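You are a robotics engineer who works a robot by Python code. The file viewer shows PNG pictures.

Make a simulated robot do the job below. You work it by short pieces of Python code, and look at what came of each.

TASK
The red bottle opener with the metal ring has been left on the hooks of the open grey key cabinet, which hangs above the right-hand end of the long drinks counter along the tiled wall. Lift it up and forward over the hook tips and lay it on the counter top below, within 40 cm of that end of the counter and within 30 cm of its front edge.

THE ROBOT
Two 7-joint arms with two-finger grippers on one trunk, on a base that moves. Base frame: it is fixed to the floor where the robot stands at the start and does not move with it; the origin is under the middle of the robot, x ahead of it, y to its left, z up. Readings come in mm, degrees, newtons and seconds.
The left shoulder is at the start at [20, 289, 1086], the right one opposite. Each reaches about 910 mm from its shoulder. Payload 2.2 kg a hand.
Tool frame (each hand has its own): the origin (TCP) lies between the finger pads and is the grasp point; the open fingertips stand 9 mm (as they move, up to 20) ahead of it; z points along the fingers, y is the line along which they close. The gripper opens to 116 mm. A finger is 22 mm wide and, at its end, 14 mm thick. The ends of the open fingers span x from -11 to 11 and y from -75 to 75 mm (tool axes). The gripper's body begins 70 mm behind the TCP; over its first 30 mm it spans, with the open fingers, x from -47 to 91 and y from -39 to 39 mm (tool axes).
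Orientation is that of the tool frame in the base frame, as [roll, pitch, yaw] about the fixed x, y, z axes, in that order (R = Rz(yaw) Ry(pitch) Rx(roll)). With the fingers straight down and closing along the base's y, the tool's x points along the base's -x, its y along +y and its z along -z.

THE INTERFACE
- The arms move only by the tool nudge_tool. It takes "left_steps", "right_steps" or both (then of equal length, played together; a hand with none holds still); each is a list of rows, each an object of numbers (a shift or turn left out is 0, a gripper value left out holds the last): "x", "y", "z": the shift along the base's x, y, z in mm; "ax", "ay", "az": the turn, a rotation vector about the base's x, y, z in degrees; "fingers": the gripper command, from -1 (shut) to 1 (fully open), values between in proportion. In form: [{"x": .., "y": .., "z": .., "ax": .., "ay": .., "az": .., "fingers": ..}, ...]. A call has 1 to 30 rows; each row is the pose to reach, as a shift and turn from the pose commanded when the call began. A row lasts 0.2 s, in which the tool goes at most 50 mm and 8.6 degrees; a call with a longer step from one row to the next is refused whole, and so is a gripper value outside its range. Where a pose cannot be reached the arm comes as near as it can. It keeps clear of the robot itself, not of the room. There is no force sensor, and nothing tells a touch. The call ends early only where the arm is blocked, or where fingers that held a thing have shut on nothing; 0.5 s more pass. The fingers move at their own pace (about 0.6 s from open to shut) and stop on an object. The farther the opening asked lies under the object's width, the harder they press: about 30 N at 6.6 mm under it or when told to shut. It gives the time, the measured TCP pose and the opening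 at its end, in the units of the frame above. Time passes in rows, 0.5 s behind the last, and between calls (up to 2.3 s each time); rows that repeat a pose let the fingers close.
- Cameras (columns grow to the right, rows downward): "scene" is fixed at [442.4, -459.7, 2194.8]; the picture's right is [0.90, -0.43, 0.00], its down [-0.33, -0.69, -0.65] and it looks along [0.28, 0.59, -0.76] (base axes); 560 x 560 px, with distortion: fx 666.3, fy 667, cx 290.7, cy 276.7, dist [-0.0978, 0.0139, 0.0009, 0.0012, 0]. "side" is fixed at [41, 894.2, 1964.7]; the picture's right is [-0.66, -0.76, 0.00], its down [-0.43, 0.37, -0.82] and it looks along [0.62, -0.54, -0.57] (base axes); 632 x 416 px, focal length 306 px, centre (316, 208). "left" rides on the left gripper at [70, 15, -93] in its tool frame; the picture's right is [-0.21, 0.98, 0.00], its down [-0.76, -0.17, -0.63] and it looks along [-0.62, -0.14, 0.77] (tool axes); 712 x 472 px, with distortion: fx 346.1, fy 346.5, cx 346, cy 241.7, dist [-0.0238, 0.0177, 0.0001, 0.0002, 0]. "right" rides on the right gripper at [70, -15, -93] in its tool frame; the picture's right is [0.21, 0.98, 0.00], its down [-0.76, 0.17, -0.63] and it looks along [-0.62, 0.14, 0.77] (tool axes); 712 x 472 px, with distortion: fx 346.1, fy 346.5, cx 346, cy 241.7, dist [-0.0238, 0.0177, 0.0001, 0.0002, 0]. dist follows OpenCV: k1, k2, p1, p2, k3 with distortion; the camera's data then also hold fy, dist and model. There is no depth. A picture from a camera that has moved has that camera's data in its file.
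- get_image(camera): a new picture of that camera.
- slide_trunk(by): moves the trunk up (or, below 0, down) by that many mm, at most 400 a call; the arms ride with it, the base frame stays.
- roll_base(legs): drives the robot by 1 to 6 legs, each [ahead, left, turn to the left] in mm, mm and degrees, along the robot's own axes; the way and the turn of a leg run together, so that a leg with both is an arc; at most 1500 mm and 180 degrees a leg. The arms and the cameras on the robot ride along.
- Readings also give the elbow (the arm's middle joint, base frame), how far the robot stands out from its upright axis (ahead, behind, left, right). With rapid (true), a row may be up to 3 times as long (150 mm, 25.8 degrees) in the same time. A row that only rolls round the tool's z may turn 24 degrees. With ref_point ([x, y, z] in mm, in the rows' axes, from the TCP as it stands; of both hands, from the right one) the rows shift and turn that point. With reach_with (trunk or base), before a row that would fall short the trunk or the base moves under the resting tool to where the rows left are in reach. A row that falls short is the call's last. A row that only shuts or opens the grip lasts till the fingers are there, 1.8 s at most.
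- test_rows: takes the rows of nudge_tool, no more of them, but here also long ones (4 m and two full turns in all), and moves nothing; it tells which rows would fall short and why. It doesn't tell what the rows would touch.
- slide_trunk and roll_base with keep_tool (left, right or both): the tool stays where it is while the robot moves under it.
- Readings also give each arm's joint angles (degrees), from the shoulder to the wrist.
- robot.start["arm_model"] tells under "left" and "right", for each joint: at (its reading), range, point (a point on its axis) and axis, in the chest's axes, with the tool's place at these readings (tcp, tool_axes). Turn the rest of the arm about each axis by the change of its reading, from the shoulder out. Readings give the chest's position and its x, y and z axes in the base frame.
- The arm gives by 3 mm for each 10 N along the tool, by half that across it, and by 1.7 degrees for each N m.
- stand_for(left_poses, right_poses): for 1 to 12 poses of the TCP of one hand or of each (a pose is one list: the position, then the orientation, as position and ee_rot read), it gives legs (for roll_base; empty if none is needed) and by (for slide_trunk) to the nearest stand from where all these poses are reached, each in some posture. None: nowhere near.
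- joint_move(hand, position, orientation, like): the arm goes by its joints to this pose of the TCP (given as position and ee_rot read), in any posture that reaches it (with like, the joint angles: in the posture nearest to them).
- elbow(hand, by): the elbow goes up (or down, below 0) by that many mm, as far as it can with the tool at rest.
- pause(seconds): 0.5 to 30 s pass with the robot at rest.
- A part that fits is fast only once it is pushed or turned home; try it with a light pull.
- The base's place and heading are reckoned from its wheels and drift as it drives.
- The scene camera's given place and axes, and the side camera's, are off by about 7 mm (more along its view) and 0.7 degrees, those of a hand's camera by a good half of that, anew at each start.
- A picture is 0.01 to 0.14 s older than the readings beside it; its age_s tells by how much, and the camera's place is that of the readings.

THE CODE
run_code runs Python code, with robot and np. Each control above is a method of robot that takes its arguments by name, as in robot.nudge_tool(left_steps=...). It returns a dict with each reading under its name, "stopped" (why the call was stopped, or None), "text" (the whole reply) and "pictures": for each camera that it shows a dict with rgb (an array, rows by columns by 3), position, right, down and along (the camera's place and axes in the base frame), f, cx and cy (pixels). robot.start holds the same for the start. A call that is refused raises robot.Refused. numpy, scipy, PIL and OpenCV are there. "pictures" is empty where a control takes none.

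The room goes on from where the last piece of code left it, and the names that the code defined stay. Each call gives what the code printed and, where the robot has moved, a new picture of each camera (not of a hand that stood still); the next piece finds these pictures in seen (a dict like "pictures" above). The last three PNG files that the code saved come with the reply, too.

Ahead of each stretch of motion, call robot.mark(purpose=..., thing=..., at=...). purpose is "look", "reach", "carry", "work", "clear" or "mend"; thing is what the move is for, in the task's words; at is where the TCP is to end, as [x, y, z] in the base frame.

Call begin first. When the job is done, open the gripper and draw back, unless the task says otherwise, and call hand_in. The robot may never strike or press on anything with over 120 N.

Request:
begin()

```text
The code runs in /workdir/runs/start0.
clock: 0.0
left_position: [465.3, 445.3, 998.2]
left_ee_rot: [-179.8, -0.1, -180.0]
left_finger_gap: 114.6
left_joint angles: [155.8, 10.1, -16.1, 103.7, -2.9, -50.2, -17.0]
left_elbow: [193.8, 360.2, 1398.9]
right_position: [400.3, -5.0, 998.6]
right_ee_rot: [-179.9, 0.0, 180.0]
right_finger_gap: 114.4
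right_joint angles: [121.0, 11.8, 75.9, 102.8, 118.4, 77.5, -96.0]
right_elbow: [333.0, -332.3, 1266.8]
trunk travel left (down, up): [-230.0, 260.0]
robot x, y, heading: [-1.0, 1.3, 0.0]
stands out: [518.0, 310.0, 521.0, 392.0]
chest position: [3.9, 2.1, 1086.3]
chest axes: [[1.0, 0.0, -0.0039], [0.0, 1.0, -0.0017], [0.0039, 0.0017, 1.0]]
at 0 s; pictures: scene, right, left, side
```

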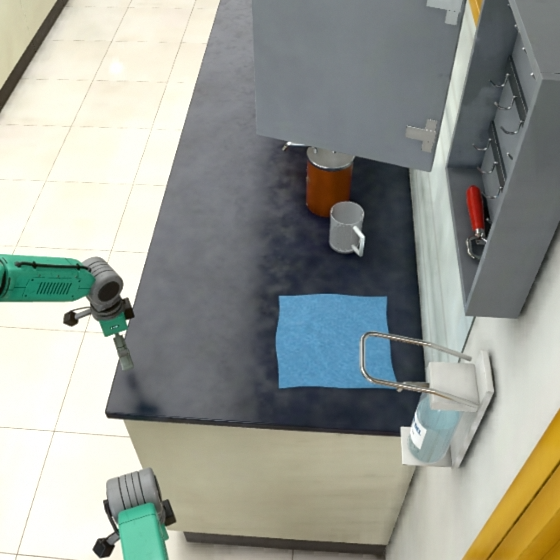

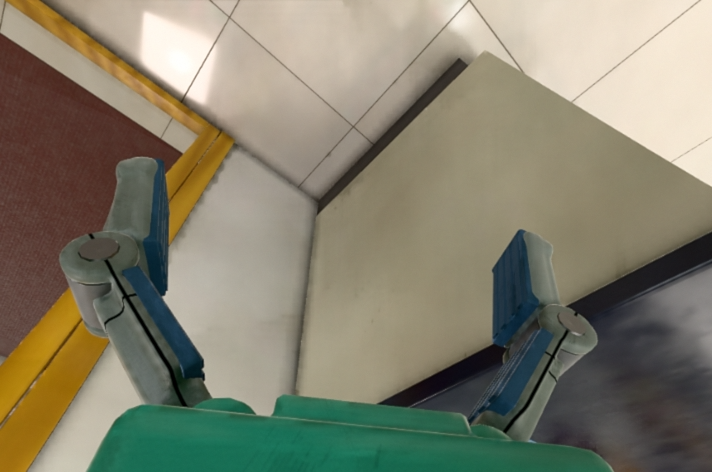

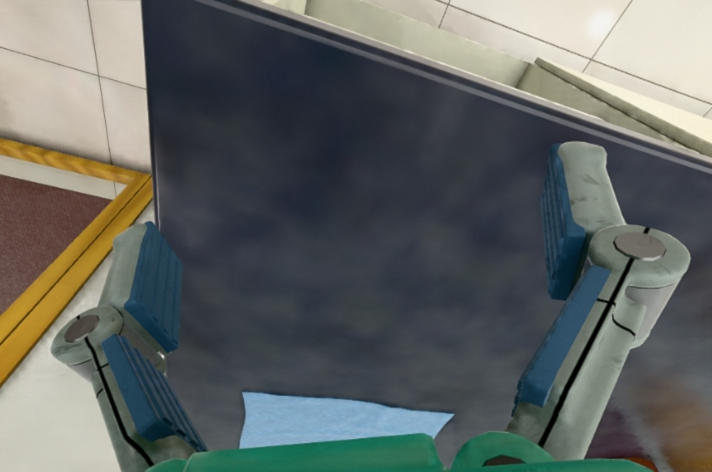

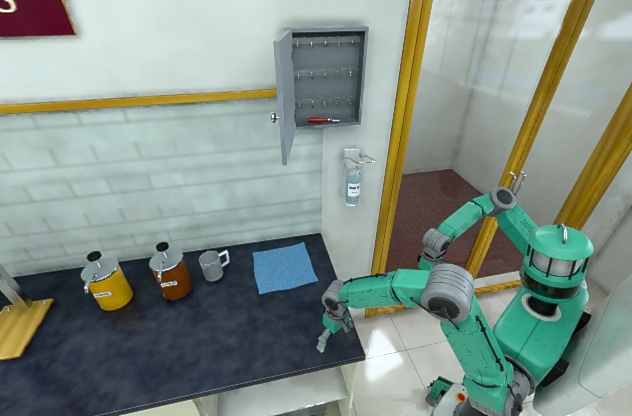

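```python
from PIL import Image
import cv2
S=robot.start
print(S.keys())
print(S['text'])
for k,p in S['pictures'].items():
    print(k,{a:(b if a!='rgb' else b.shape) for a,b in p.items()})
print(S['arm_model'])
def crop(p,box,s,name):
    im=Image.fromarray(p['rgb'] if isinstance(p,dict) else p).crop(box)
    im=im.resize((im.width*s,im.height*s),Image.LANCZOS); im.save(name)
crop(S['pictures']['scene'],(420,0,560,330),4,'a.png')
crop(S['pictures']['side'],(260,10,400,220),6,'b.png')
```

```text
dict_keys(['stopped', 'text', 'clock', 'left_position', 'left_ee_rot', 'left_finger_gap', 'left_joint angles', 'left_elbow', 'right_position', 'right_ee_rot', 'right_finger_gap', 'right_joint angles', 'right_elbow', 'trunk travel left (down, up)', 'robot x, y, heading', 'stands out', 'chest position', 'chest axes', 'pictures', 'arm_model'])
clock: 0.0
left_position: [465.3, 445.3, 998.2]
left_ee_rot: [-179.8, -0.1, -180.0]
left_finger_gap: 114.6
left_joint angles: [155.8, 10.1, -16.1, 103.7, -2.9, -50.2, -17.0]
left_elbow: [193.8, 360.2, 1398.9]
right_position: [400.3, -5.0, 998.6]
right_ee_rot: [-179.9, 0.0, 180.0]
right_finger_gap: 114.4
right_joint angles: [121.0, 11.8, 75.9, 102.8, 118.4, 77.5, -96.0]
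right_elbow: [333.0, -332.3, 1266.8]
trunk travel left (down, up): [-230.0, 260.0]
robot x, y, heading: [-1.0, 1.3, 0.0]
stands out: [518.0, 310.0, 521.0, 392.0]
chest position: [3.9, 2.1, 1086.3]
chest axes: [[1.0, 0.0, -0.0039], [0.0, 1.0, -0.0017], [0.0039, 0.0017, 1.0]]
scene {'position': array([ 442.4, -459.7, 2194.8]), 'right': array([ 0.9035, -0.4285,  0.    ]), 'down': array([-0.3265, -0.6884, -0.6477]), 'along': array([ 0.2776,  0.5852, -0.7619]), 'f': 666.3, 'cx': 290.7, 'cy': 276.7, 'fy': 667.0, 'dist': array([-0.0978,  0.0139,  0.0009,  0.0012,  0.    ]), 'model': 'radial', 'age_s': 0.094, 'rgb': (560, 560, 3)}
right {'position': array([ 332.6,  -20.3, 1091.6]), 'right': array([-2.138e-01,  9.769e-01, -5.000e-04]), 'down': array([0.7566, 0.1659, 0.6325]), 'along': array([ 0.618 ,  0.1348, -0.7746]), 'f': 346.1, 'cx': 346.0, 'cy': 241.7, 'fy': 346.5, 'dist': array([-0.0238,  0.0177,  0.0001,  0.0002,  0.    ]), 'model': 'radial', 'age_s': 0.113, 'rgb': (472, 712, 3)}
left {'position': array([ 393.9,  461.6, 1092.5]), 'right': array([ 2.139e-01,  9.769e-01, -4.000e-04]), 'down': array([ 0.7577, -0.1656,  0.6313]), 'along': array([ 0.6166, -0.1354, -0.7755]), 'f': 346.1, 'cx': 346.0, 'cy': 241.7, 'fy': 346.5, 'dist': array([-0.0238,  0.0177,  0.0001,  0.0002,  0.    ]), 'model': 'radial', 'age_s': 0.105, 'rgb': (472, 712, 3)}
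side {'position': array([  41. ,  894.2, 1964.7]), 'right': array([-0.655 , -0.7556,  0.    ]), 'down': array([-0.4303,  0.373 , -0.822 ]), 'along': array([ 0.6211, -0.5384, -0.5695]), 'f': 305.9, 'cx': 316.0, 'cy': 208.0, 'age_s': 0.103, 'rgb': (416, 632, 3)}
{'left': {'at': [155.82, 10.09, -16.14, 103.7, -2.95, -50.18, -16.96], 'range': [[-66.0, 170.0], [-23.0, 147.0], [-147.0, 147.0], [2.0, 144.0], [-164.0, 164.0], [-115.0, 115.0], [-172.0, 172.0]], 'point': [[15.8, 213.8, 1.5], [15.8, 286.7, 1.6], [59.4, 305.7, 99.9], [188.1, 358.5, 315.6], [286.1, 390.1, 271.5], [454.9, 441.6, 126.4], [455.3, 441.7, 71.4]], 'axis': [[0.0, -1.0, -0.0017], [-0.9139, -0.0007, 0.406], [-0.3997, -0.1736, -0.9], [-0.3224, 0.9458, -0.0393], [-0.7389, -0.2255, 0.6349], [0.2916, -0.9566, -0.0005], [-0.0067, -0.0025, 1.0]], 'slides': [False, False, False, False, False, False, False], 'tcp': [456.3, 442.1, -81.2], 'tool_axes': [[-1.0, 0.0001, -0.0067], [0.0001, 1.0, 0.0025], [0.0067, 0.0025, -1.0]]}, 'right': {'at': [121.02, 11.79, 75.91, 102.78, 118.45, 77.5, -95.96], 'range': [[-66.0, 170.0], [-23.0, 147.0], [-147.0, 147.0], [2.0, 144.0], [-164.0, 164.0], [-115.0, 115.0], [-172.0, 172.0]], 'point': [[15.8, -217.5, 0.7], [15.8, -290.4, 0.6], [107.2, -312.8, 56.0], [329.7, -335.4, 182.1], [368.3, -230.7, 173.9], [391.9, -8.7, 125.1], [392.4, -8.6, 70.1]], 'axis': [[0.0, -1.0, -0.0017], [0.5187, 0.0015, -0.855], [0.8369, -0.2052, 0.5074], [-0.4605, 0.2369, 0.8554], [0.1033, 0.9715, -0.2134], [-0.9945, 0.1041, -0.0074], [0.0077, 0.0024, -1.0]], 'slides': [False, False, False, False, False, False, False], 'tcp': [393.5, -8.2, -82.5], 'tool_axes': [[-1.0, 0.0004, -0.0077], [0.0003, 1.0, 0.0024], [0.0077, 0.0024, -1.0]]}}
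at 0 s; pictures: a.png, b.png
```

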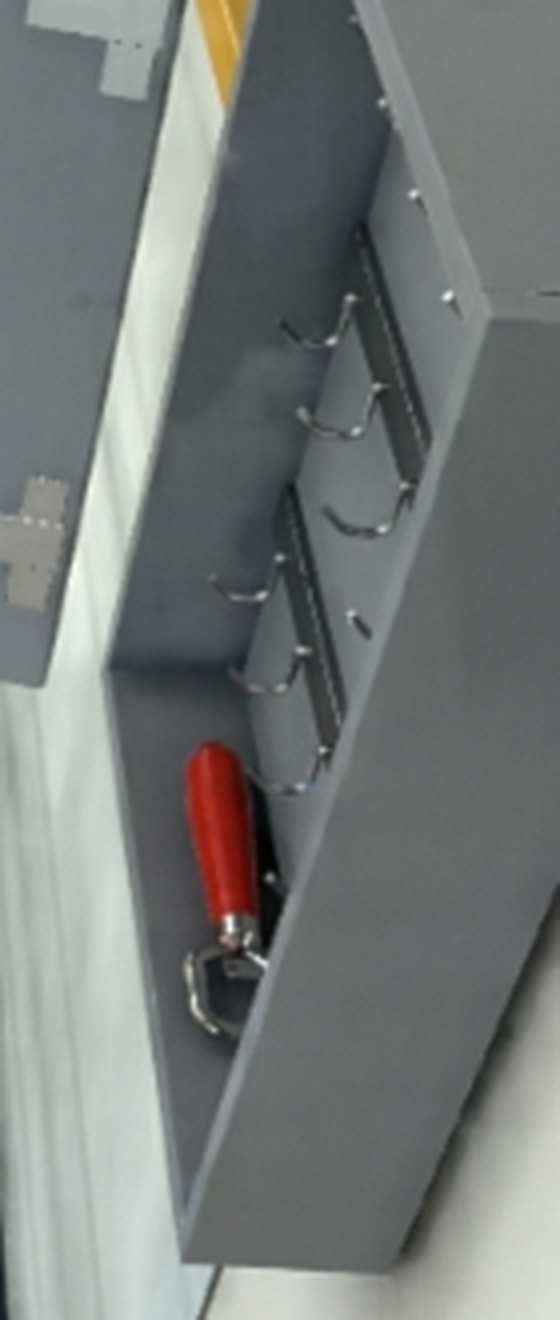

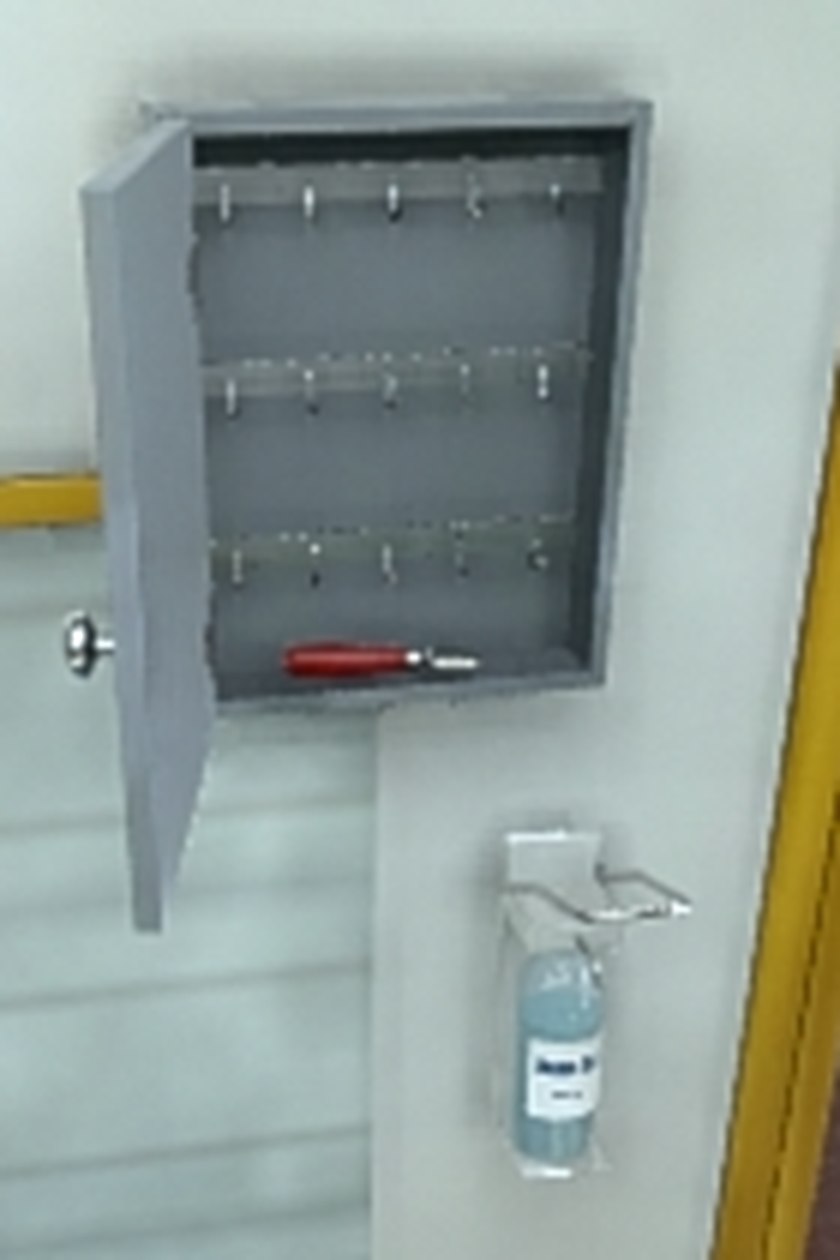

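```python
def ray(p,u,v):
    K=np.array([[p['f'],0,p['cx']],[0,p.get('fy',p['f']),p['cy']],[0,0,1]])
    d=p.get('dist',np.zeros(5))
    x,y=cv2.undistortPointsIter(np.array([[[u,v]]],float),K,np.array(d,float),None,None,(3,50,1e-9))[0,0]
    r=x*np.array(p['right'])+y*np.array(p['down'])+np.array(p['along'])
    return np.array(p['position'],float),r/np.linalg.norm(r)
def tri(*obs):
    A=np.zeros((3,3));b=np.zeros(3);rs=[]
    for p,u,v in obs:
        o,r=ray(p,u,v);M=np.eye(3)-np.outer(r,r);A+=M;b+=M@o;rs.append((o,M))
    X=np.linalg.solve(A,b)
    return X.round(1),[round(float(np.linalg.norm(M@(X-o))),1) for o,M in rs]
def proj(p,X):
    X=np.atleast_2d(X)-p['position']
    c=np.stack([X@p['right'],X@p['down'],X@p['along']],1)
    K=np.array([[p['f'],0,p['cx']],[0,p.get('fy',p['f']),p['cy']],[0,0,1]])
    return cv2.projectPoints(c,np.zeros(3),np.zeros(3),K,np.array(p.get('dist',np.zeros(5)),float))[0][:,0]
def onz(p,u,v,z):
    o,r=ray(p,u,v);return o+r*(z-o[2])/r[2]
sc=S['pictures']['scene'];sd=S['pictures']['side'];L0=S['pictures']['left'];R0=S['pictures']['right']
a=lambda x,y:(sc,420+x/4-.5,y/4-.5)
b=lambda x,y:(sd,260+x/6-.5,10+y/6-.5)
print('handle end',tri(a(210,745),b(283,661)))
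print('collar',tri(a(234,920),b(410,659)))
print('ring end',tri(a(235,1040),b(478,663)))
print('cab front bottom right',tri(a(184,1260),b(603,686)))
print('cab front top right',tri(a(488,318),b(650,115)))
print('cab front bottom left',tri(a(107,668),b(212,704)))
print('hook l1',tri(a(280,560),b(238,550)))
print('hook l2',tri(a(303,652),b(315,548)))
print('hook l3',tri(a(326,750),b(387,546)))
print('door bottom outer',tri((sc,256.5,134),b(160,930)))
print('counter front right',tri((sc,106,412),(sd,364.5,356)))
print('cloth',tri((sc,279,296),(sd,259,293.5)),tri((sc,387,297),(sd,252.5,252.5)),tri((sc,279.5,387),(sd,318.5,281)))
crop(sc,(80,260,520,480),3,'a.png')
crop(sd,(180,210,400,416),5,'b.png')
```

```text
handle end (array([1010.7,   98.5, 1535.9]), [7.9, 7.9])
collar (array([ 965.7,   20.7, 1532.7]), [6.9, 6.9])
ring end (array([ 938.4,  -21.2, 1526.5]), [8.4, 8.4])
cab front bottom right (array([ 875.8,  -84.8, 1512.7]), [7.9, 7.9])
cab front top right (array([ 877.6,  -82.1, 1862.7]), [6.5, 6.5])
cab front bottom left (array([1010.2,  163. , 1521.9]), [6.3, 6.3])
hook l1 (array([1036.4,  113.8, 1606.4]), [10.3, 10.3])
hook l2 (array([1011.4,   67.6, 1605.7]), [9.1, 9.1])
hook l3 (array([ 987.7,   23.1, 1604.6]), [8.5, 8.5])
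door bottom outer (array([ 779.2,  377.5, 1510.5]), [5.9, 5.9])
counter front right (array([381.9, 363.3, 891. ]), [2.3, 2.3])
cloth (array([869. , 499.9, 892.9]), [6.1, 6.1]) (array([1114.7,  383.5,  890.1]), [7.0, 7.0]) (array([755.9, 257.1, 894.2]), [2.1, 2.1])
at 0 s; pictures: a.png, b.png
```

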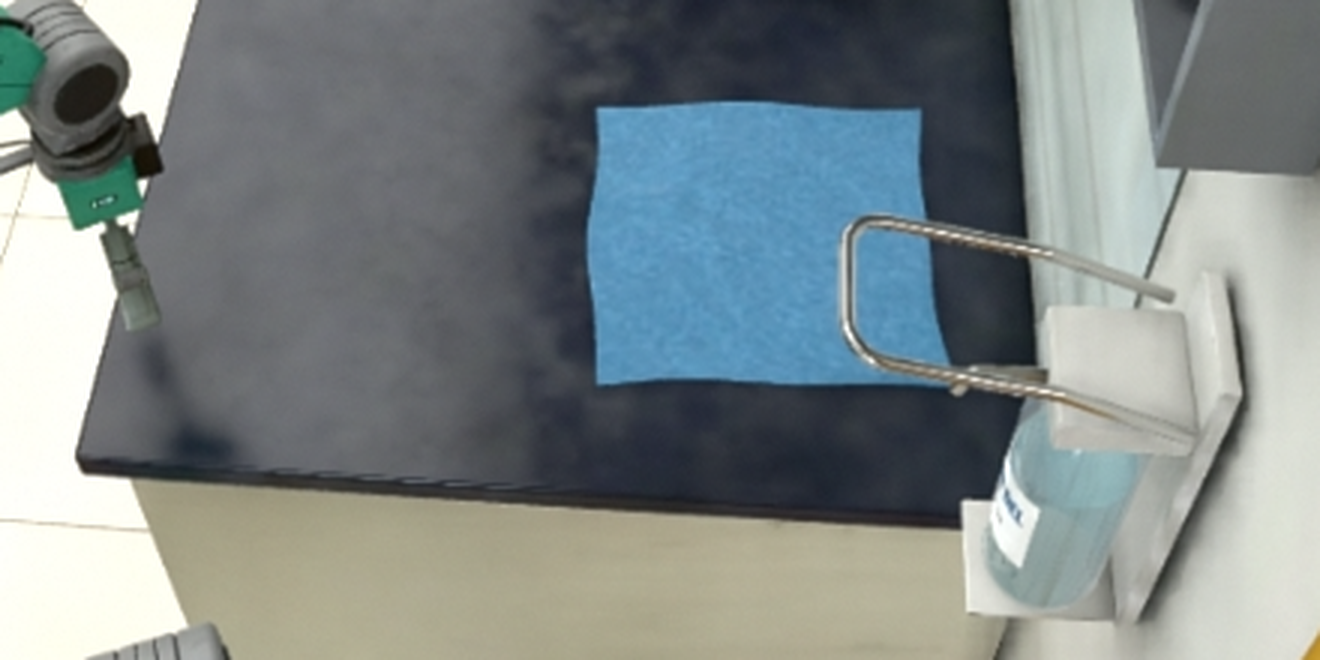

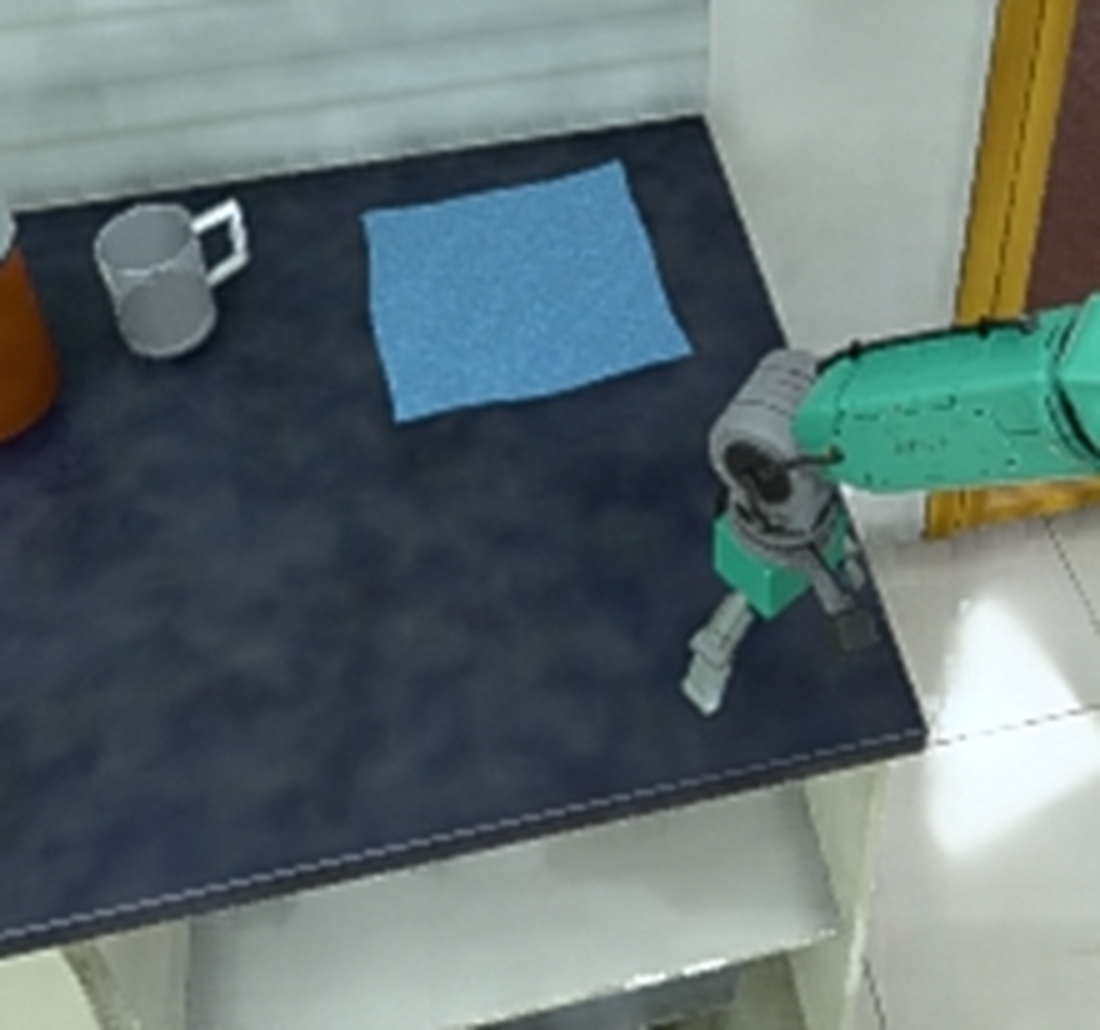

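```python
from scipy.spatial.transform import Rotation as Ro
sc2=robot.get_image(camera='scene')['pictures']['scene']; sd2=robot.get_image(camera='side')['pictures']['side']
crop(sc2,(440,140,520,320),8,'a.png')
# counter edges
for nm,p,pts in [('sc end',sc,[(106,412),(400,431)]),('sc front',sc,[(106,412),(220,0)]),('sd front',sd,[(364.5,356),(180,396.5)]),('sd end',sd,[(364.5,356),(320.5,233)]),('sd back',sd,[(320.5,233),(183,252.5)])]:
    A,B=[onz(p,*q,891) for q in pts]; d=B-A
    print(nm,A.round(),B.round(),np.degrees(np.arctan2(d[1],d[0])).round(2))
yaw=np.radians(-28.5)
W=Ro.from_euler('z',yaw).as_matrix()
w=lambda X:(np.array(X)@W).round(1)
for nm,o1,o2 in [('lever L',(sc,364,336),b(590,917)),('lever R',(sc,366,378),b(690,908)),('plate top R',(sc,493,390),b(600,833))]:
    X,e=tri(o1,o2);print(nm,w(X),e)
print('base corner',onz(sd,428,390,150),onz(sd,440,378,150))
print('cab back bottom right',w(onz(sc,420+395/4,1272/4,1512)),w(onz(sc,420+184/4,1260/4,1512)))
def Rt(th):
    th=np.radians(th)
    z=np.array([np.cos(th),0,-np.sin(th)]);x=np.array([0,-1.,0]);return W@np.stack([x,np.cross(z,x),z],1)
def pose(ntz,th): return list(map(float,np.r_[W@np.array(ntz,float),Ro.from_matrix(Rt(th)).as_euler('xyz',degrees=True)].round(1)))
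P=[pose((835,530,1540),58),pose((740,530,1620),50),pose((330,680,905),80)]
print(P)
print(robot.stand_for(left_poses=P)['text'])
crop(sd2,(380,170,632,416),4,'b.png')
```

```text
sc end [380. 362. 891.] [943.  46. 891.] -29.3
sc front [380. 362. 891.] [1292. 2007.  891.] 60.99
sd front [384. 364. 891.] [687. 922. 891.] 61.51
sd end [384. 364. 891.] [1013.   19.  891.] -28.75
sd back [1013.   19.  891.] [1355.  652.  891.] 61.6
lever L [ 688.8  384.9 1395.8] [7.2, 7.2]
lever R [ 690.1  312.  1395.3] [6.1, 6.1]
plate top R [ 873.4  313.6 1373.3] [5.1, 5.1]
base corner [ 255.75011471 -122.60301726  150.        ] [ 246.91156874 -232.83262227  150.        ]
cab back bottom right [ 874.2  333.1 1512. ] [ 805.8  334.4 1512. ]
[[986.7, 67.3, 1540.0, -148.0, 0.0, -118.5], [903.2, 112.7, 1620.0, -140.0, 0.0, -118.5], [614.5, 440.1, 905.0, -170.0, 0.0, -118.5]]
legs: [[450.0, -75.0, 0.0], [0.0, 0.0, -15.0]]
by: 200.0
at 0 s; pictures: scene, side, a.png, b.png
```

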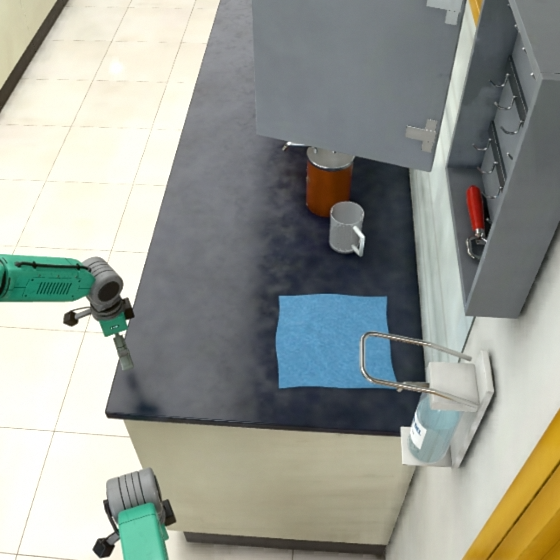

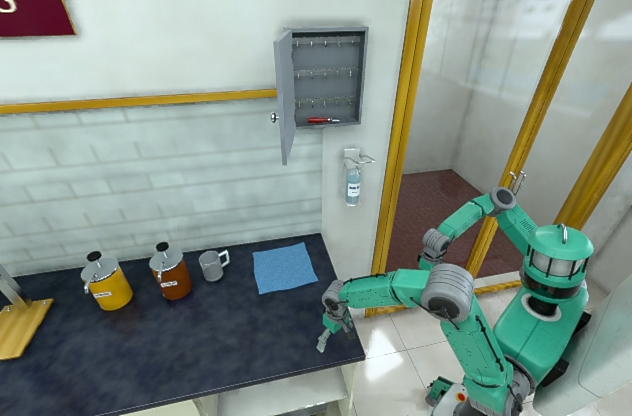

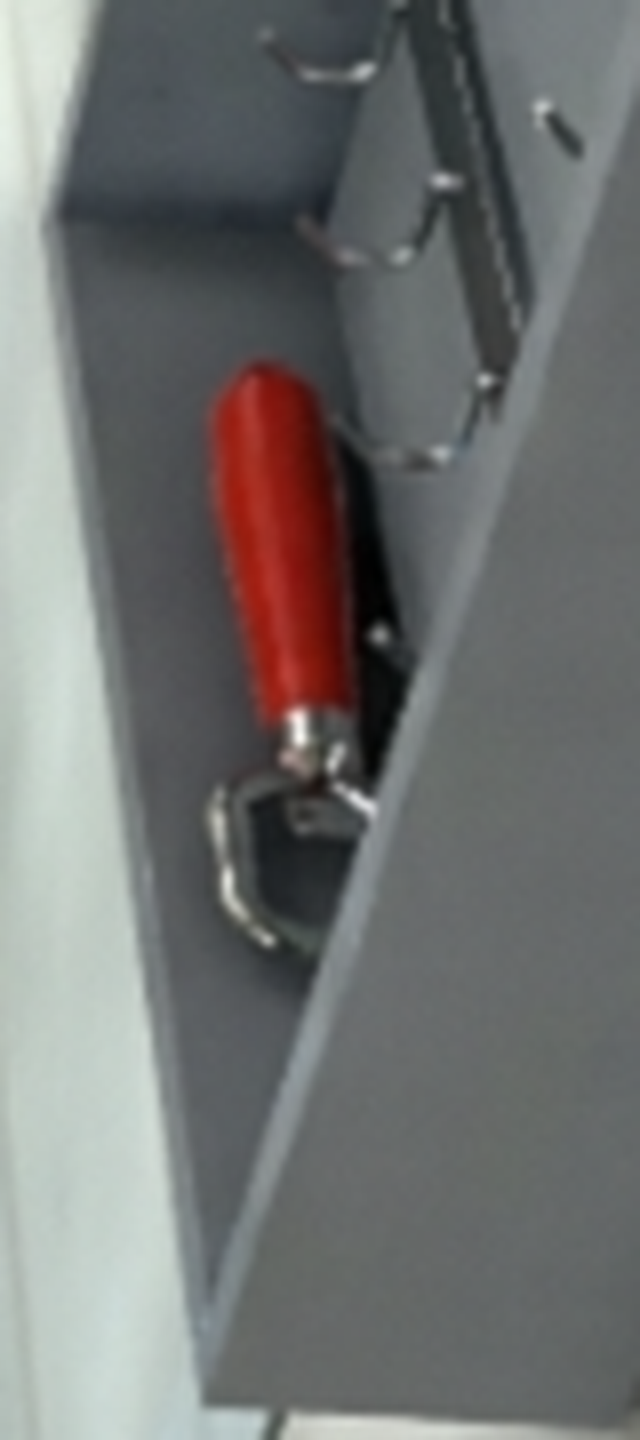

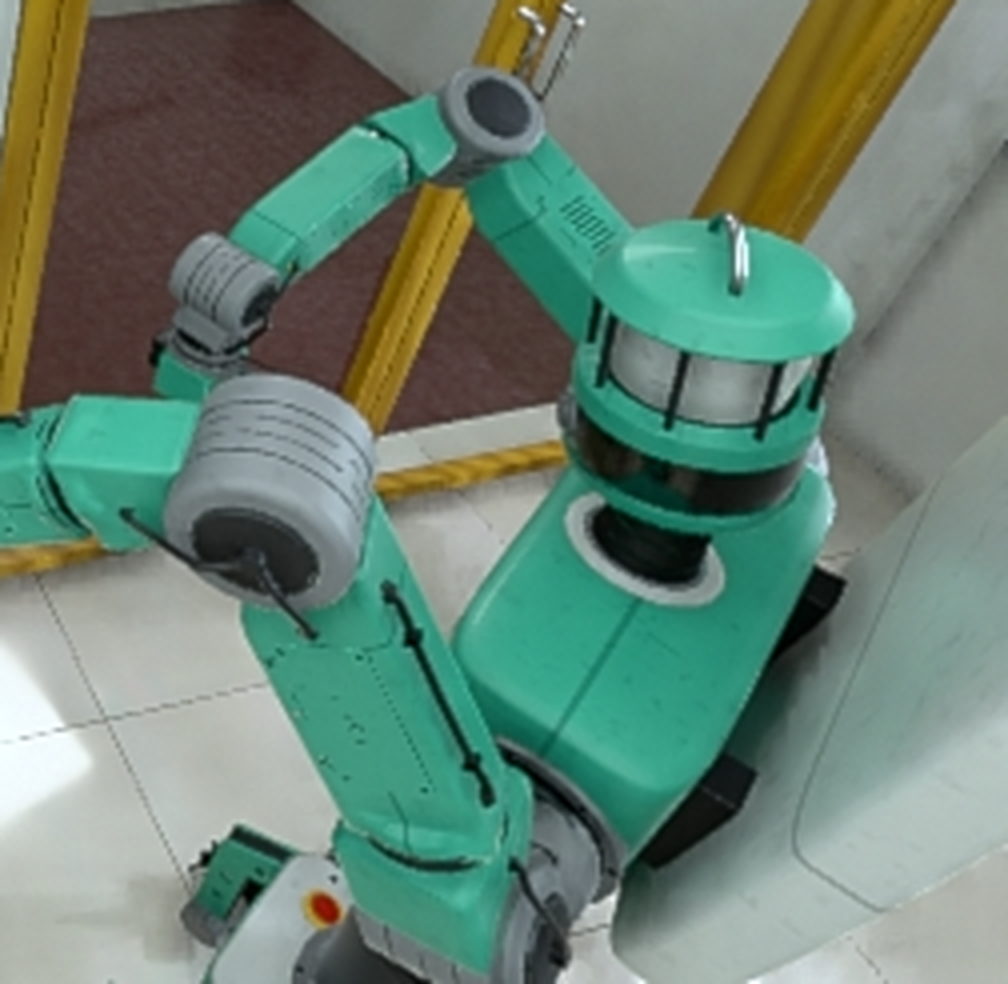

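```python
c8=lambda x,y:(sc2,440+x/8-.5,140+y/8-.5)
zf=1516
for nm,q,z in [('floor front L',(62,218),zf),('floor front mid',(150,850),zf),('floor front R',(212,1300),zf),('floor back L',(327,232),zf),('floor back',(400,600),zf),
   ('h end',(262,365),zf+12),('h wide f',(212,440),zf+12),('h wide b',(335,445),zf+12),('h narrow f',(260,715),zf+10),('h narrow b',(357,712),zf+10),('ring f',(208,830),zf+8),('ring f2',(222,900),zf+8),('ring end',(320,960),zf+8)]:
    print(nm,w(onz(*c8(*q),z)))
def ont(p,u,v,t):
    o,r=ray(p,u,v);o=o@W;r=r@W;return (o+r*(t-o[1])/r[1]).round(1)
hb=w(onz(*c8(443,181),1600));print('hook base',hb)
for q in [(443,181),(405,257),(345,257),(303,220)]: print(ont(*c8(*q),hb[1]))
print('room corner',w(onz(sd,587,272,0)),w(onz(sd,607,292,0)), 'door sill', w(onz(sd,490,291,0)))
AM=S['arm_model']['left']
def fk(q):
    R=np.eye(3);T=np.zeros(3);pts=[]
    for i in range(7):
        p=np.array(AM['point'][i]);ax=np.array(AM['axis'][i]);ax=ax/np.linalg.norm(ax)
        pts.append(R@p+T)
        Ri=Ro.from_rotvec(ax*np.radians(q[i]-AM['at'][i])).as_matrix()
        T=R@(p-Ri@p)+T;R=R@Ri
    return R@np.array(AM['tcp'])+T,R@np.array(AM['tool_axes']).T,np.array(pts)
from scipy.optimize import least_squares
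lo,hi=np.array(AM['range']).T
def ik(p,R,q0):
    def f(q):
        P,Rr,_=fk(q);return np.r_[P-p,300*Ro.from_matrix(Rr@R.T).as_rotvec(),0.02*(q-q0)]
    s=least_squares(f,np.clip(q0,lo+3.1,hi-3.1),bounds=(lo+3,hi-3));return s.x,np.linalg.norm(s.fun[:6])
for bn,bt,hd in [(220,80,-28.5),(260,100,-28.5),(220,100,-40)]:
    Rb=Ro.from_euler('z',hd,degrees=True).as_matrix();C=W@np.array([bn+4,bt,1336.])
    q=np.array(AM['at']);print(bn,bt,hd,'left hand after roll',w(Rb@np.array(AM['tcp'])+C))
    for ntz,th in [((650,500,1450),75),((740,530,1620),50),((835,530,1540),58),((700,530,1560),58),((450,620,1250),70),((330,680,905),75)]:
        q,e=ik(Rb.T@(W@np.array(ntz)-C),Rb.T@Rt(th),q);pts=fk(q)[2]@Rb.T+C
        print(ntz,q.round(),round(e,1),'elbow',w(pts[3]),'wrist',w(pts[5]))
```

```text
floor front L [ 809.6  622.7 1516. ]
floor front mid [ 807.9  452.9 1516. ]
floor front R [ 807.1  352.7 1516. ]
floor back L [ 861.7  622.  1516. ]
floor back [ 861.2  518.8 1516. ]
h end [ 839.6  568.2 1528. ]
h wide f [ 827.6  546.7 1528. ]
h wide b [ 850.5  546.8 1528. ]
h narrow f [ 828.2  477.4 1526. ]
h narrow b [ 845.7  479.2 1526. ]
ring f [ 816.2  450.7 1524. ]
ring f2 [ 816.7  434.2 1524. ]
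ring end [ 831.9  421.3 1524. ]
hook base [ 852.7  536.3 1600. ]
[ 852.7  536.3 1600. ]
[ 849.9  536.3 1582.5]
[ 839.4  536.3 1581.9]
[ 830.3  536.3 1589.9]
room corner [  923.2 -1887.6     0. ] [  709.8 -1843.5    -0. ] door sill [ 922.  -927.5    0. ]
220 80 -28.5 left hand after roll [ 680.3  522.1 1254.8]
(650, 500, 1450) [167. -17. -41. 101.  32. -70.  45.] 0.0 elbow [ 341.3  280.6 1677.8] wrist [ 596.2  500.  1650.5]
(740, 530, 1620) [167.  -7. -41.  74.  39. -69.  50.] 0.0 elbow [ 343.6  339.6 1686.8] wrist [ 606.5  530.  1779. ]
(835, 530, 1540) [150.  -3. -40.  60.  39. -71.  56.] 0.0 elbow [ 440.1  364.4 1643.1] wrist [ 725.  530. 1716.]
(700, 530, 1560) [167. -13. -46.  86.  41. -71.  44.] 0.0 elbow [ 340.6  308.7 1683.9] wrist [ 590.  530. 1736.]
(450, 620, 1250) [167.  -0. -66. 138.  51. -40. -16.] 0.0 elbow [ 332.6  392.5 1690. ] wrist [ 379.   620.  1445.1]
(330, 680, 905) [108.  49. -45. 123. 118. -50. -91.] 0.0 elbow [ 458.7  654.7 1388.4] wrist [ 276.3  680.  1105.6]
260 100 -28.5 left hand after roll [ 720.3  542.1 1254.8]
(650, 500, 1450) [167. -20. -45. 104.  35. -74.  40.] 24.0 elbow [ 378.8  282.3 1673.4] wrist [ 616.4  520.8 1650.6]
(740, 530, 1620) [167. -17. -52.  83.  50. -74.  42.] 0.0 elbow [ 377.1  303.4 1679.7] wrist [ 606.5  530.  1779. ]
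(835, 530, 1540) [152. -13. -50.  73.  50. -73.  48.] 0.0 elbow [ 463.5  327.8 1647.8] wrist [ 725.  530. 1716.]
(700, 530, 1560) [167. -20. -54.  92.  47. -76.  37.] 5.3 elbow [ 375.4  285.4 1675.3] wrist [ 594.   534.8 1737.6]
(450, 620, 1250) [167.  -3. -73. 141.  49. -44. -20.] 15.4 elbow [ 369.5  399.9 1691.5] wrist [ 386.4  636.  1450.9]
(330, 680, 905) [ 111.   56.  -48.  126.  119.  -51. -101.] 0.0 elbow [ 460.6  700.2 1387.6] wrist [ 276.3  680.  1105.6]
220 100 -40 left hand after roll [ 759.3  442.3 1254.8]
(650, 500, 1450) [167. -20. -57. 110.  34. -72.  39.] 5.3 elbow [ 369.1  260.5 1675.9] wrist [ 600.6  504.8 1650.5]
(740, 530, 1620) [167. -14. -62.  85.  47. -73.  42.] 0.0 elbow [ 376.8  301.1 1685.6] wrist [ 606.5  530.  1779. ]
(835, 530, 1540) [153.  -7. -59.  76.  48. -71.  46.] 0.0 elbow [ 465.8  322.3 1656.6] wrist [ 725.  530. 1716.]
(700, 530, 1560) [167. -17. -64.  95.  44. -74.  37.] 0.0 elbow [ 370.7  279.4 1681.5] wrist [ 590.  530. 1736.]
(450, 620, 1250) [167.   1. -88. 141.  48. -45. -24.] 13.7 elbow [ 384.   399.  1691.7] wrist [ 384.5  634.6 1450.1]
(330, 680, 905) [ 148.   71.  -80.  125.  116.  -42. -107.] 0.0 elbow [ 417.2  714.9 1410.2] wrist [ 276.3  680.  1105.6]
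at 0 s; pictures: none, as the robot has not moved
```

```python
robot.mark(purpose='reach',thing='red bottle opener',at=[float(v) for v in (W@np.array([680,512,1250])).round()])
r=robot.roll_base(legs=[[233,14,-28.5]]);print(r['text'])
hp=w(r['left_position']);print(hp)
if r['stopped'] is None and 480<hp[1]<575 and hp[0]<715:
    r=robot.slide_trunk(by=250);print(r['text']);print(w(r['left_position']))
```

```text
clock: 2.3
left_position: [842.0, 142.6, 999.8]
left_ee_rot: [-179.9, -0.1, 152.6]
left_finger_gap: 114.6
left_joint angles: [155.8, 10.1, -16.1, 103.7, -2.9, -50.3, -17.0]
left_elbow: [562.5, 188.8, 1401.4]
right_position: [580.7, -229.9, 997.6]
right_ee_rot: [-179.9, -0.1, 152.7]
right_finger_gap: 114.4
right_joint angles: [121.0, 11.7, 75.9, 102.7, 118.5, 77.6, -96.0]
right_elbow: [370.0, -493.6, 1266.3]
trunk travel left (down, up): [-230.0, 260.0]
robot x, y, heading: [226.4, -39.1, -27.2]
stands out: [518.0, 305.0, 521.0, 391.0]
chest position: [230.4, -41.6, 1085.6]
chest axes: [[0.8889, -0.458, -0.0037], [0.458, 0.8889, -0.0017], [0.0041, -0.0002, 1.0]]
[671.9 527.1 999.8]
clock: 6.0
left_position: [842.0, 142.6, 1247.3]
left_ee_rot: [-179.9, -0.2, 152.6]
left_finger_gap: 114.6
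left_joint angles: [155.9, 10.1, -16.2, 104.0, -2.9, -50.1, -17.1]
left_elbow: [563.4, 189.2, 1650.7]
right_position: [581.4, -229.6, 1248.4]
right_ee_rot: [-179.9, -0.1, 152.7]
right_finger_gap: 114.4
right_joint angles: [121.0, 11.7, 75.9, 102.9, 118.5, 77.5, -95.9]
right_elbow: [371.3, -489.5, 1512.8]
trunk travel left (down, up): [-480.0, 10.0]
robot x, y, heading: [226.3, -39.1, -27.2]
stands out: [518.0, 305.0, 521.0, 391.0]
chest position: [230.8, -41.4, 1336.3]
chest axes: [[0.889, -0.4579, -0.0039], [0.4579, 0.889, -0.0017], [0.0042, -0.0002, 1.0]]
[ 671.9  527.1 1247.3]
at 6 s; pictures: scene, right, left, side
```

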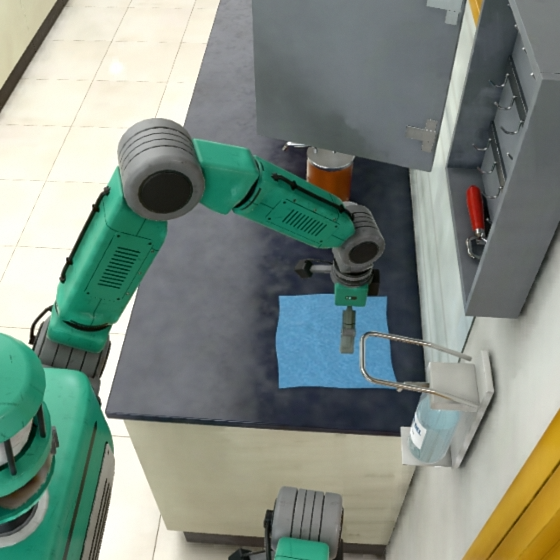

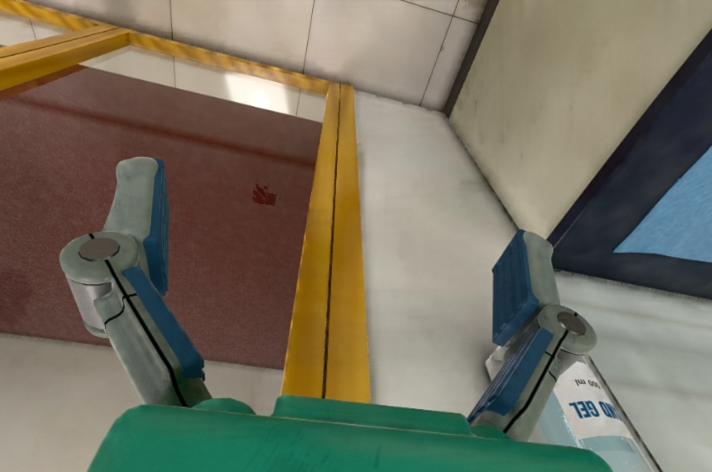

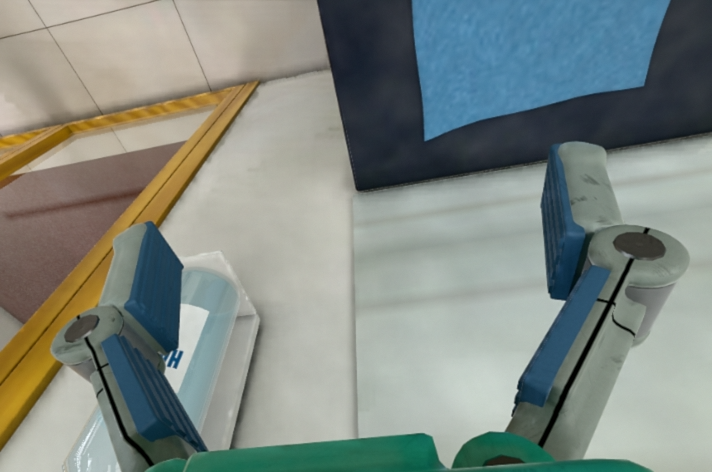

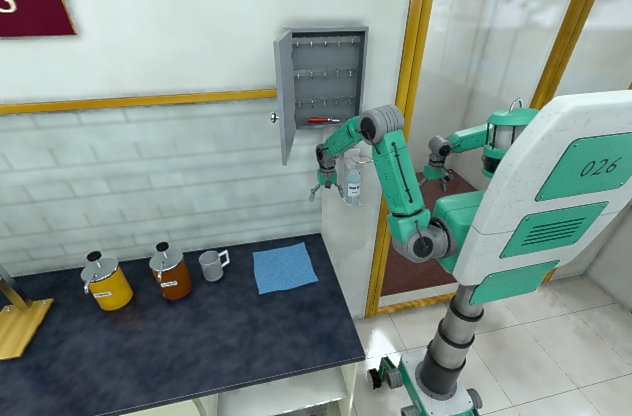

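```python
from scipy.spatial.transform import Slerp
from scipy.interpolate import PchipInterpolator
st=r
pics={'up':dict(seen)}
def cur(): return np.array(st['left_position']),Ro.from_euler('xyz',st['left_ee_rot'],degrees=True).as_matrix()
cmd=cur()
def rows_for(wps,gap=None,gap0=None,step=40,astep=7,ease=True):
    p0,R0_=cmd
    Ps=[p0]+[W@np.array(p,float) for p,_ in wps];Rs=[R0_]+[(Rt(R) if np.isscalar(R) else R) for _,R in wps]
    s=[0]
    for i in range(1,len(Ps)):
        s.append(s[-1]+max(np.linalg.norm(Ps[i]-Ps[i-1])/step,np.degrees(Ro.from_matrix(Rs[i]@Rs[i-1].T).magnitude())/astep,0.01))
    n=int(np.ceil(s[-1]))+(1 if ease else 0)
    wt=np.ones(n)
    if ease and n>2: wt[0]=wt[-1]=.5
    ss=np.minimum(np.cumsum(wt)/wt.sum()*s[-1],s[-1])
    Pi=PchipInterpolator(s,np.array(Ps)@W);Ri=Slerp(s,Ro.from_matrix(Rs))
    rows=[]
    for k,u in enumerate(ss):
        d=W@Pi(u)-p0;rv=(Ri(u)*Ro.from_matrix(R0_.T)).as_rotvec(degrees=True)
        row=dict(zip(['x','y','z','ax','ay','az'],[round(float(v),2) for v in np.r_[d,rv]]))
        if gap is not None:
            g=gap if gap0 is None else gap0+(gap-gap0)*min(1,(k+1)/max(1,n-2))
            row['fingers']=float(np.clip(g/58-1,-1,1))
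        rows.append(row)
    return rows,(Ps[-1],Rs[-1])
def go(wps,purpose,**kw):
    global st,cmd
    rows,end=rows_for(wps,**kw)
    robot.mark(purpose=purpose,thing='red bottle opener',at=[float(v) for v in end[0].round()])
    st=robot.nudge_tool(left_steps=rows)
    cmd=end if st['stopped'] is None else cur()
    p,R=cur()
    print('stopped',st['stopped'],'tcp',w(p),'rot err',Ro.from_matrix(W.T@R@end[1].T@W).as_rotvec(degrees=True).round(2),'gap',st['left_finger_gap'],'q',st['left_joint angles'],'elbow',w(st['left_elbow']),st['trunk travel left (down, up)'])
    return st
wp=[((740,525,1500),50)]
rows,_=rows_for(wp,gap=42,gap0=116)
print(len(rows),robot.test_rows(left_steps=rows)['text'])
rows,_=rows_for(wp+[((770,525,1600),55),((835,525,1540),60)],step=50,astep=8)
print(len(rows),robot.test_rows(left_steps=rows)['text'])
```

```text
15 every row is in reach
17 every row is in reach
at 6 s; pictures: scene, side
```

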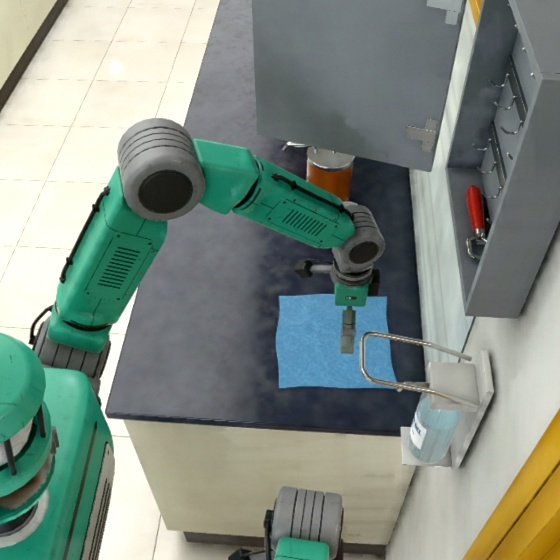

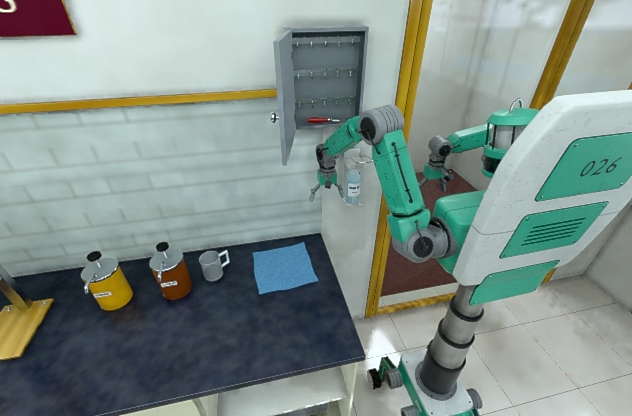

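```python
go([((745,525,1510),48)],'reach',gap=42,gap0=116);
```

```text
stopped None tcp [ 743.9  522.4 1511.6] rot err [-0.2 -0.   0.2] gap 40.5 q [170.3, -7.1, -32.7, 94.5, 41.9, -48.9, 41.8] elbow [ 319.9  334.9 1690.7] [-480.0, 10.0]
at 10 s; pictures: scene, left, side
```

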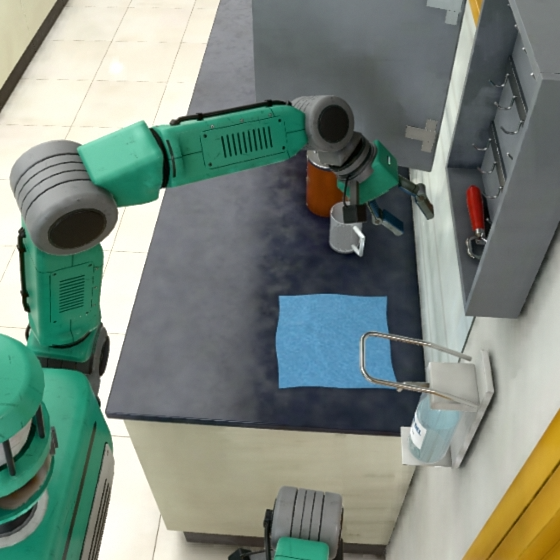

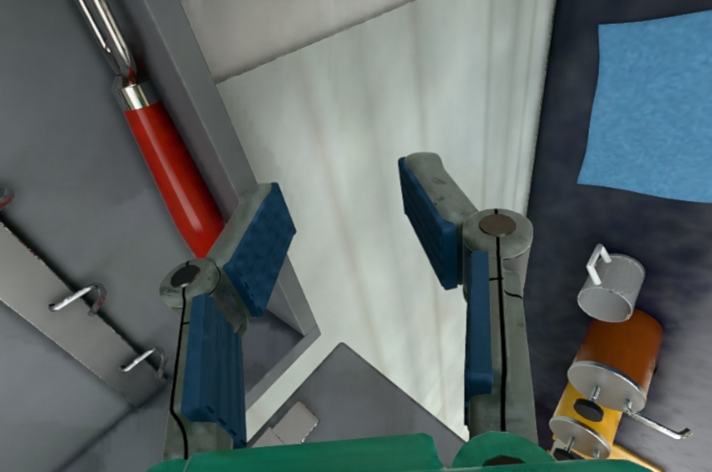

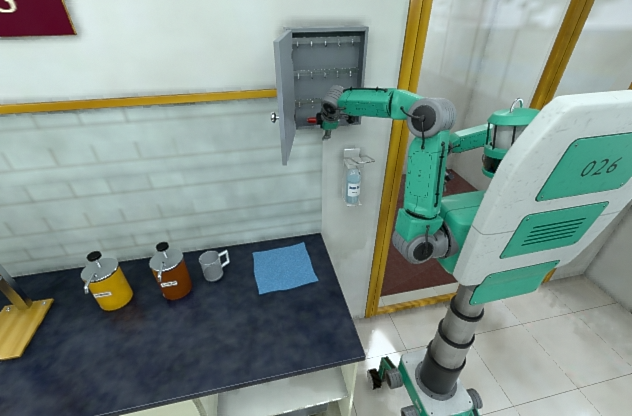

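```python
pics['A']=dict(seen);A=seen['left'];stA=st
print({k:v for k,v in A.items() if k!='rgb'},w(A['position']))
crop(A,(0,0,356,472),3,'a.png')
crop(A,(140,130,560,440),3,'b.png')
crop(seen['scene'],(320,110,520,280),6,'c.png')
```

```text
{'position': array([ 805.6,   77.5, 1571.7]), 'right': array([-0.5379,  0.5321, -0.6539]), 'down': array([0.0978, 0.8098, 0.5786]), 'along': array([ 0.8373,  0.2473, -0.4876]), 'f': 346.1, 'cx': 346.0, 'cy': 241.7, 'fy': 346.5, 'dist': array([-0.0238,  0.0177,  0.0001,  0.0002,  0.    ]), 'model': 'radial', 'age_s': 0.122} [ 671.   452.5 1571.7]
at 10 s; pictures: a.png, b.png, c.png
```

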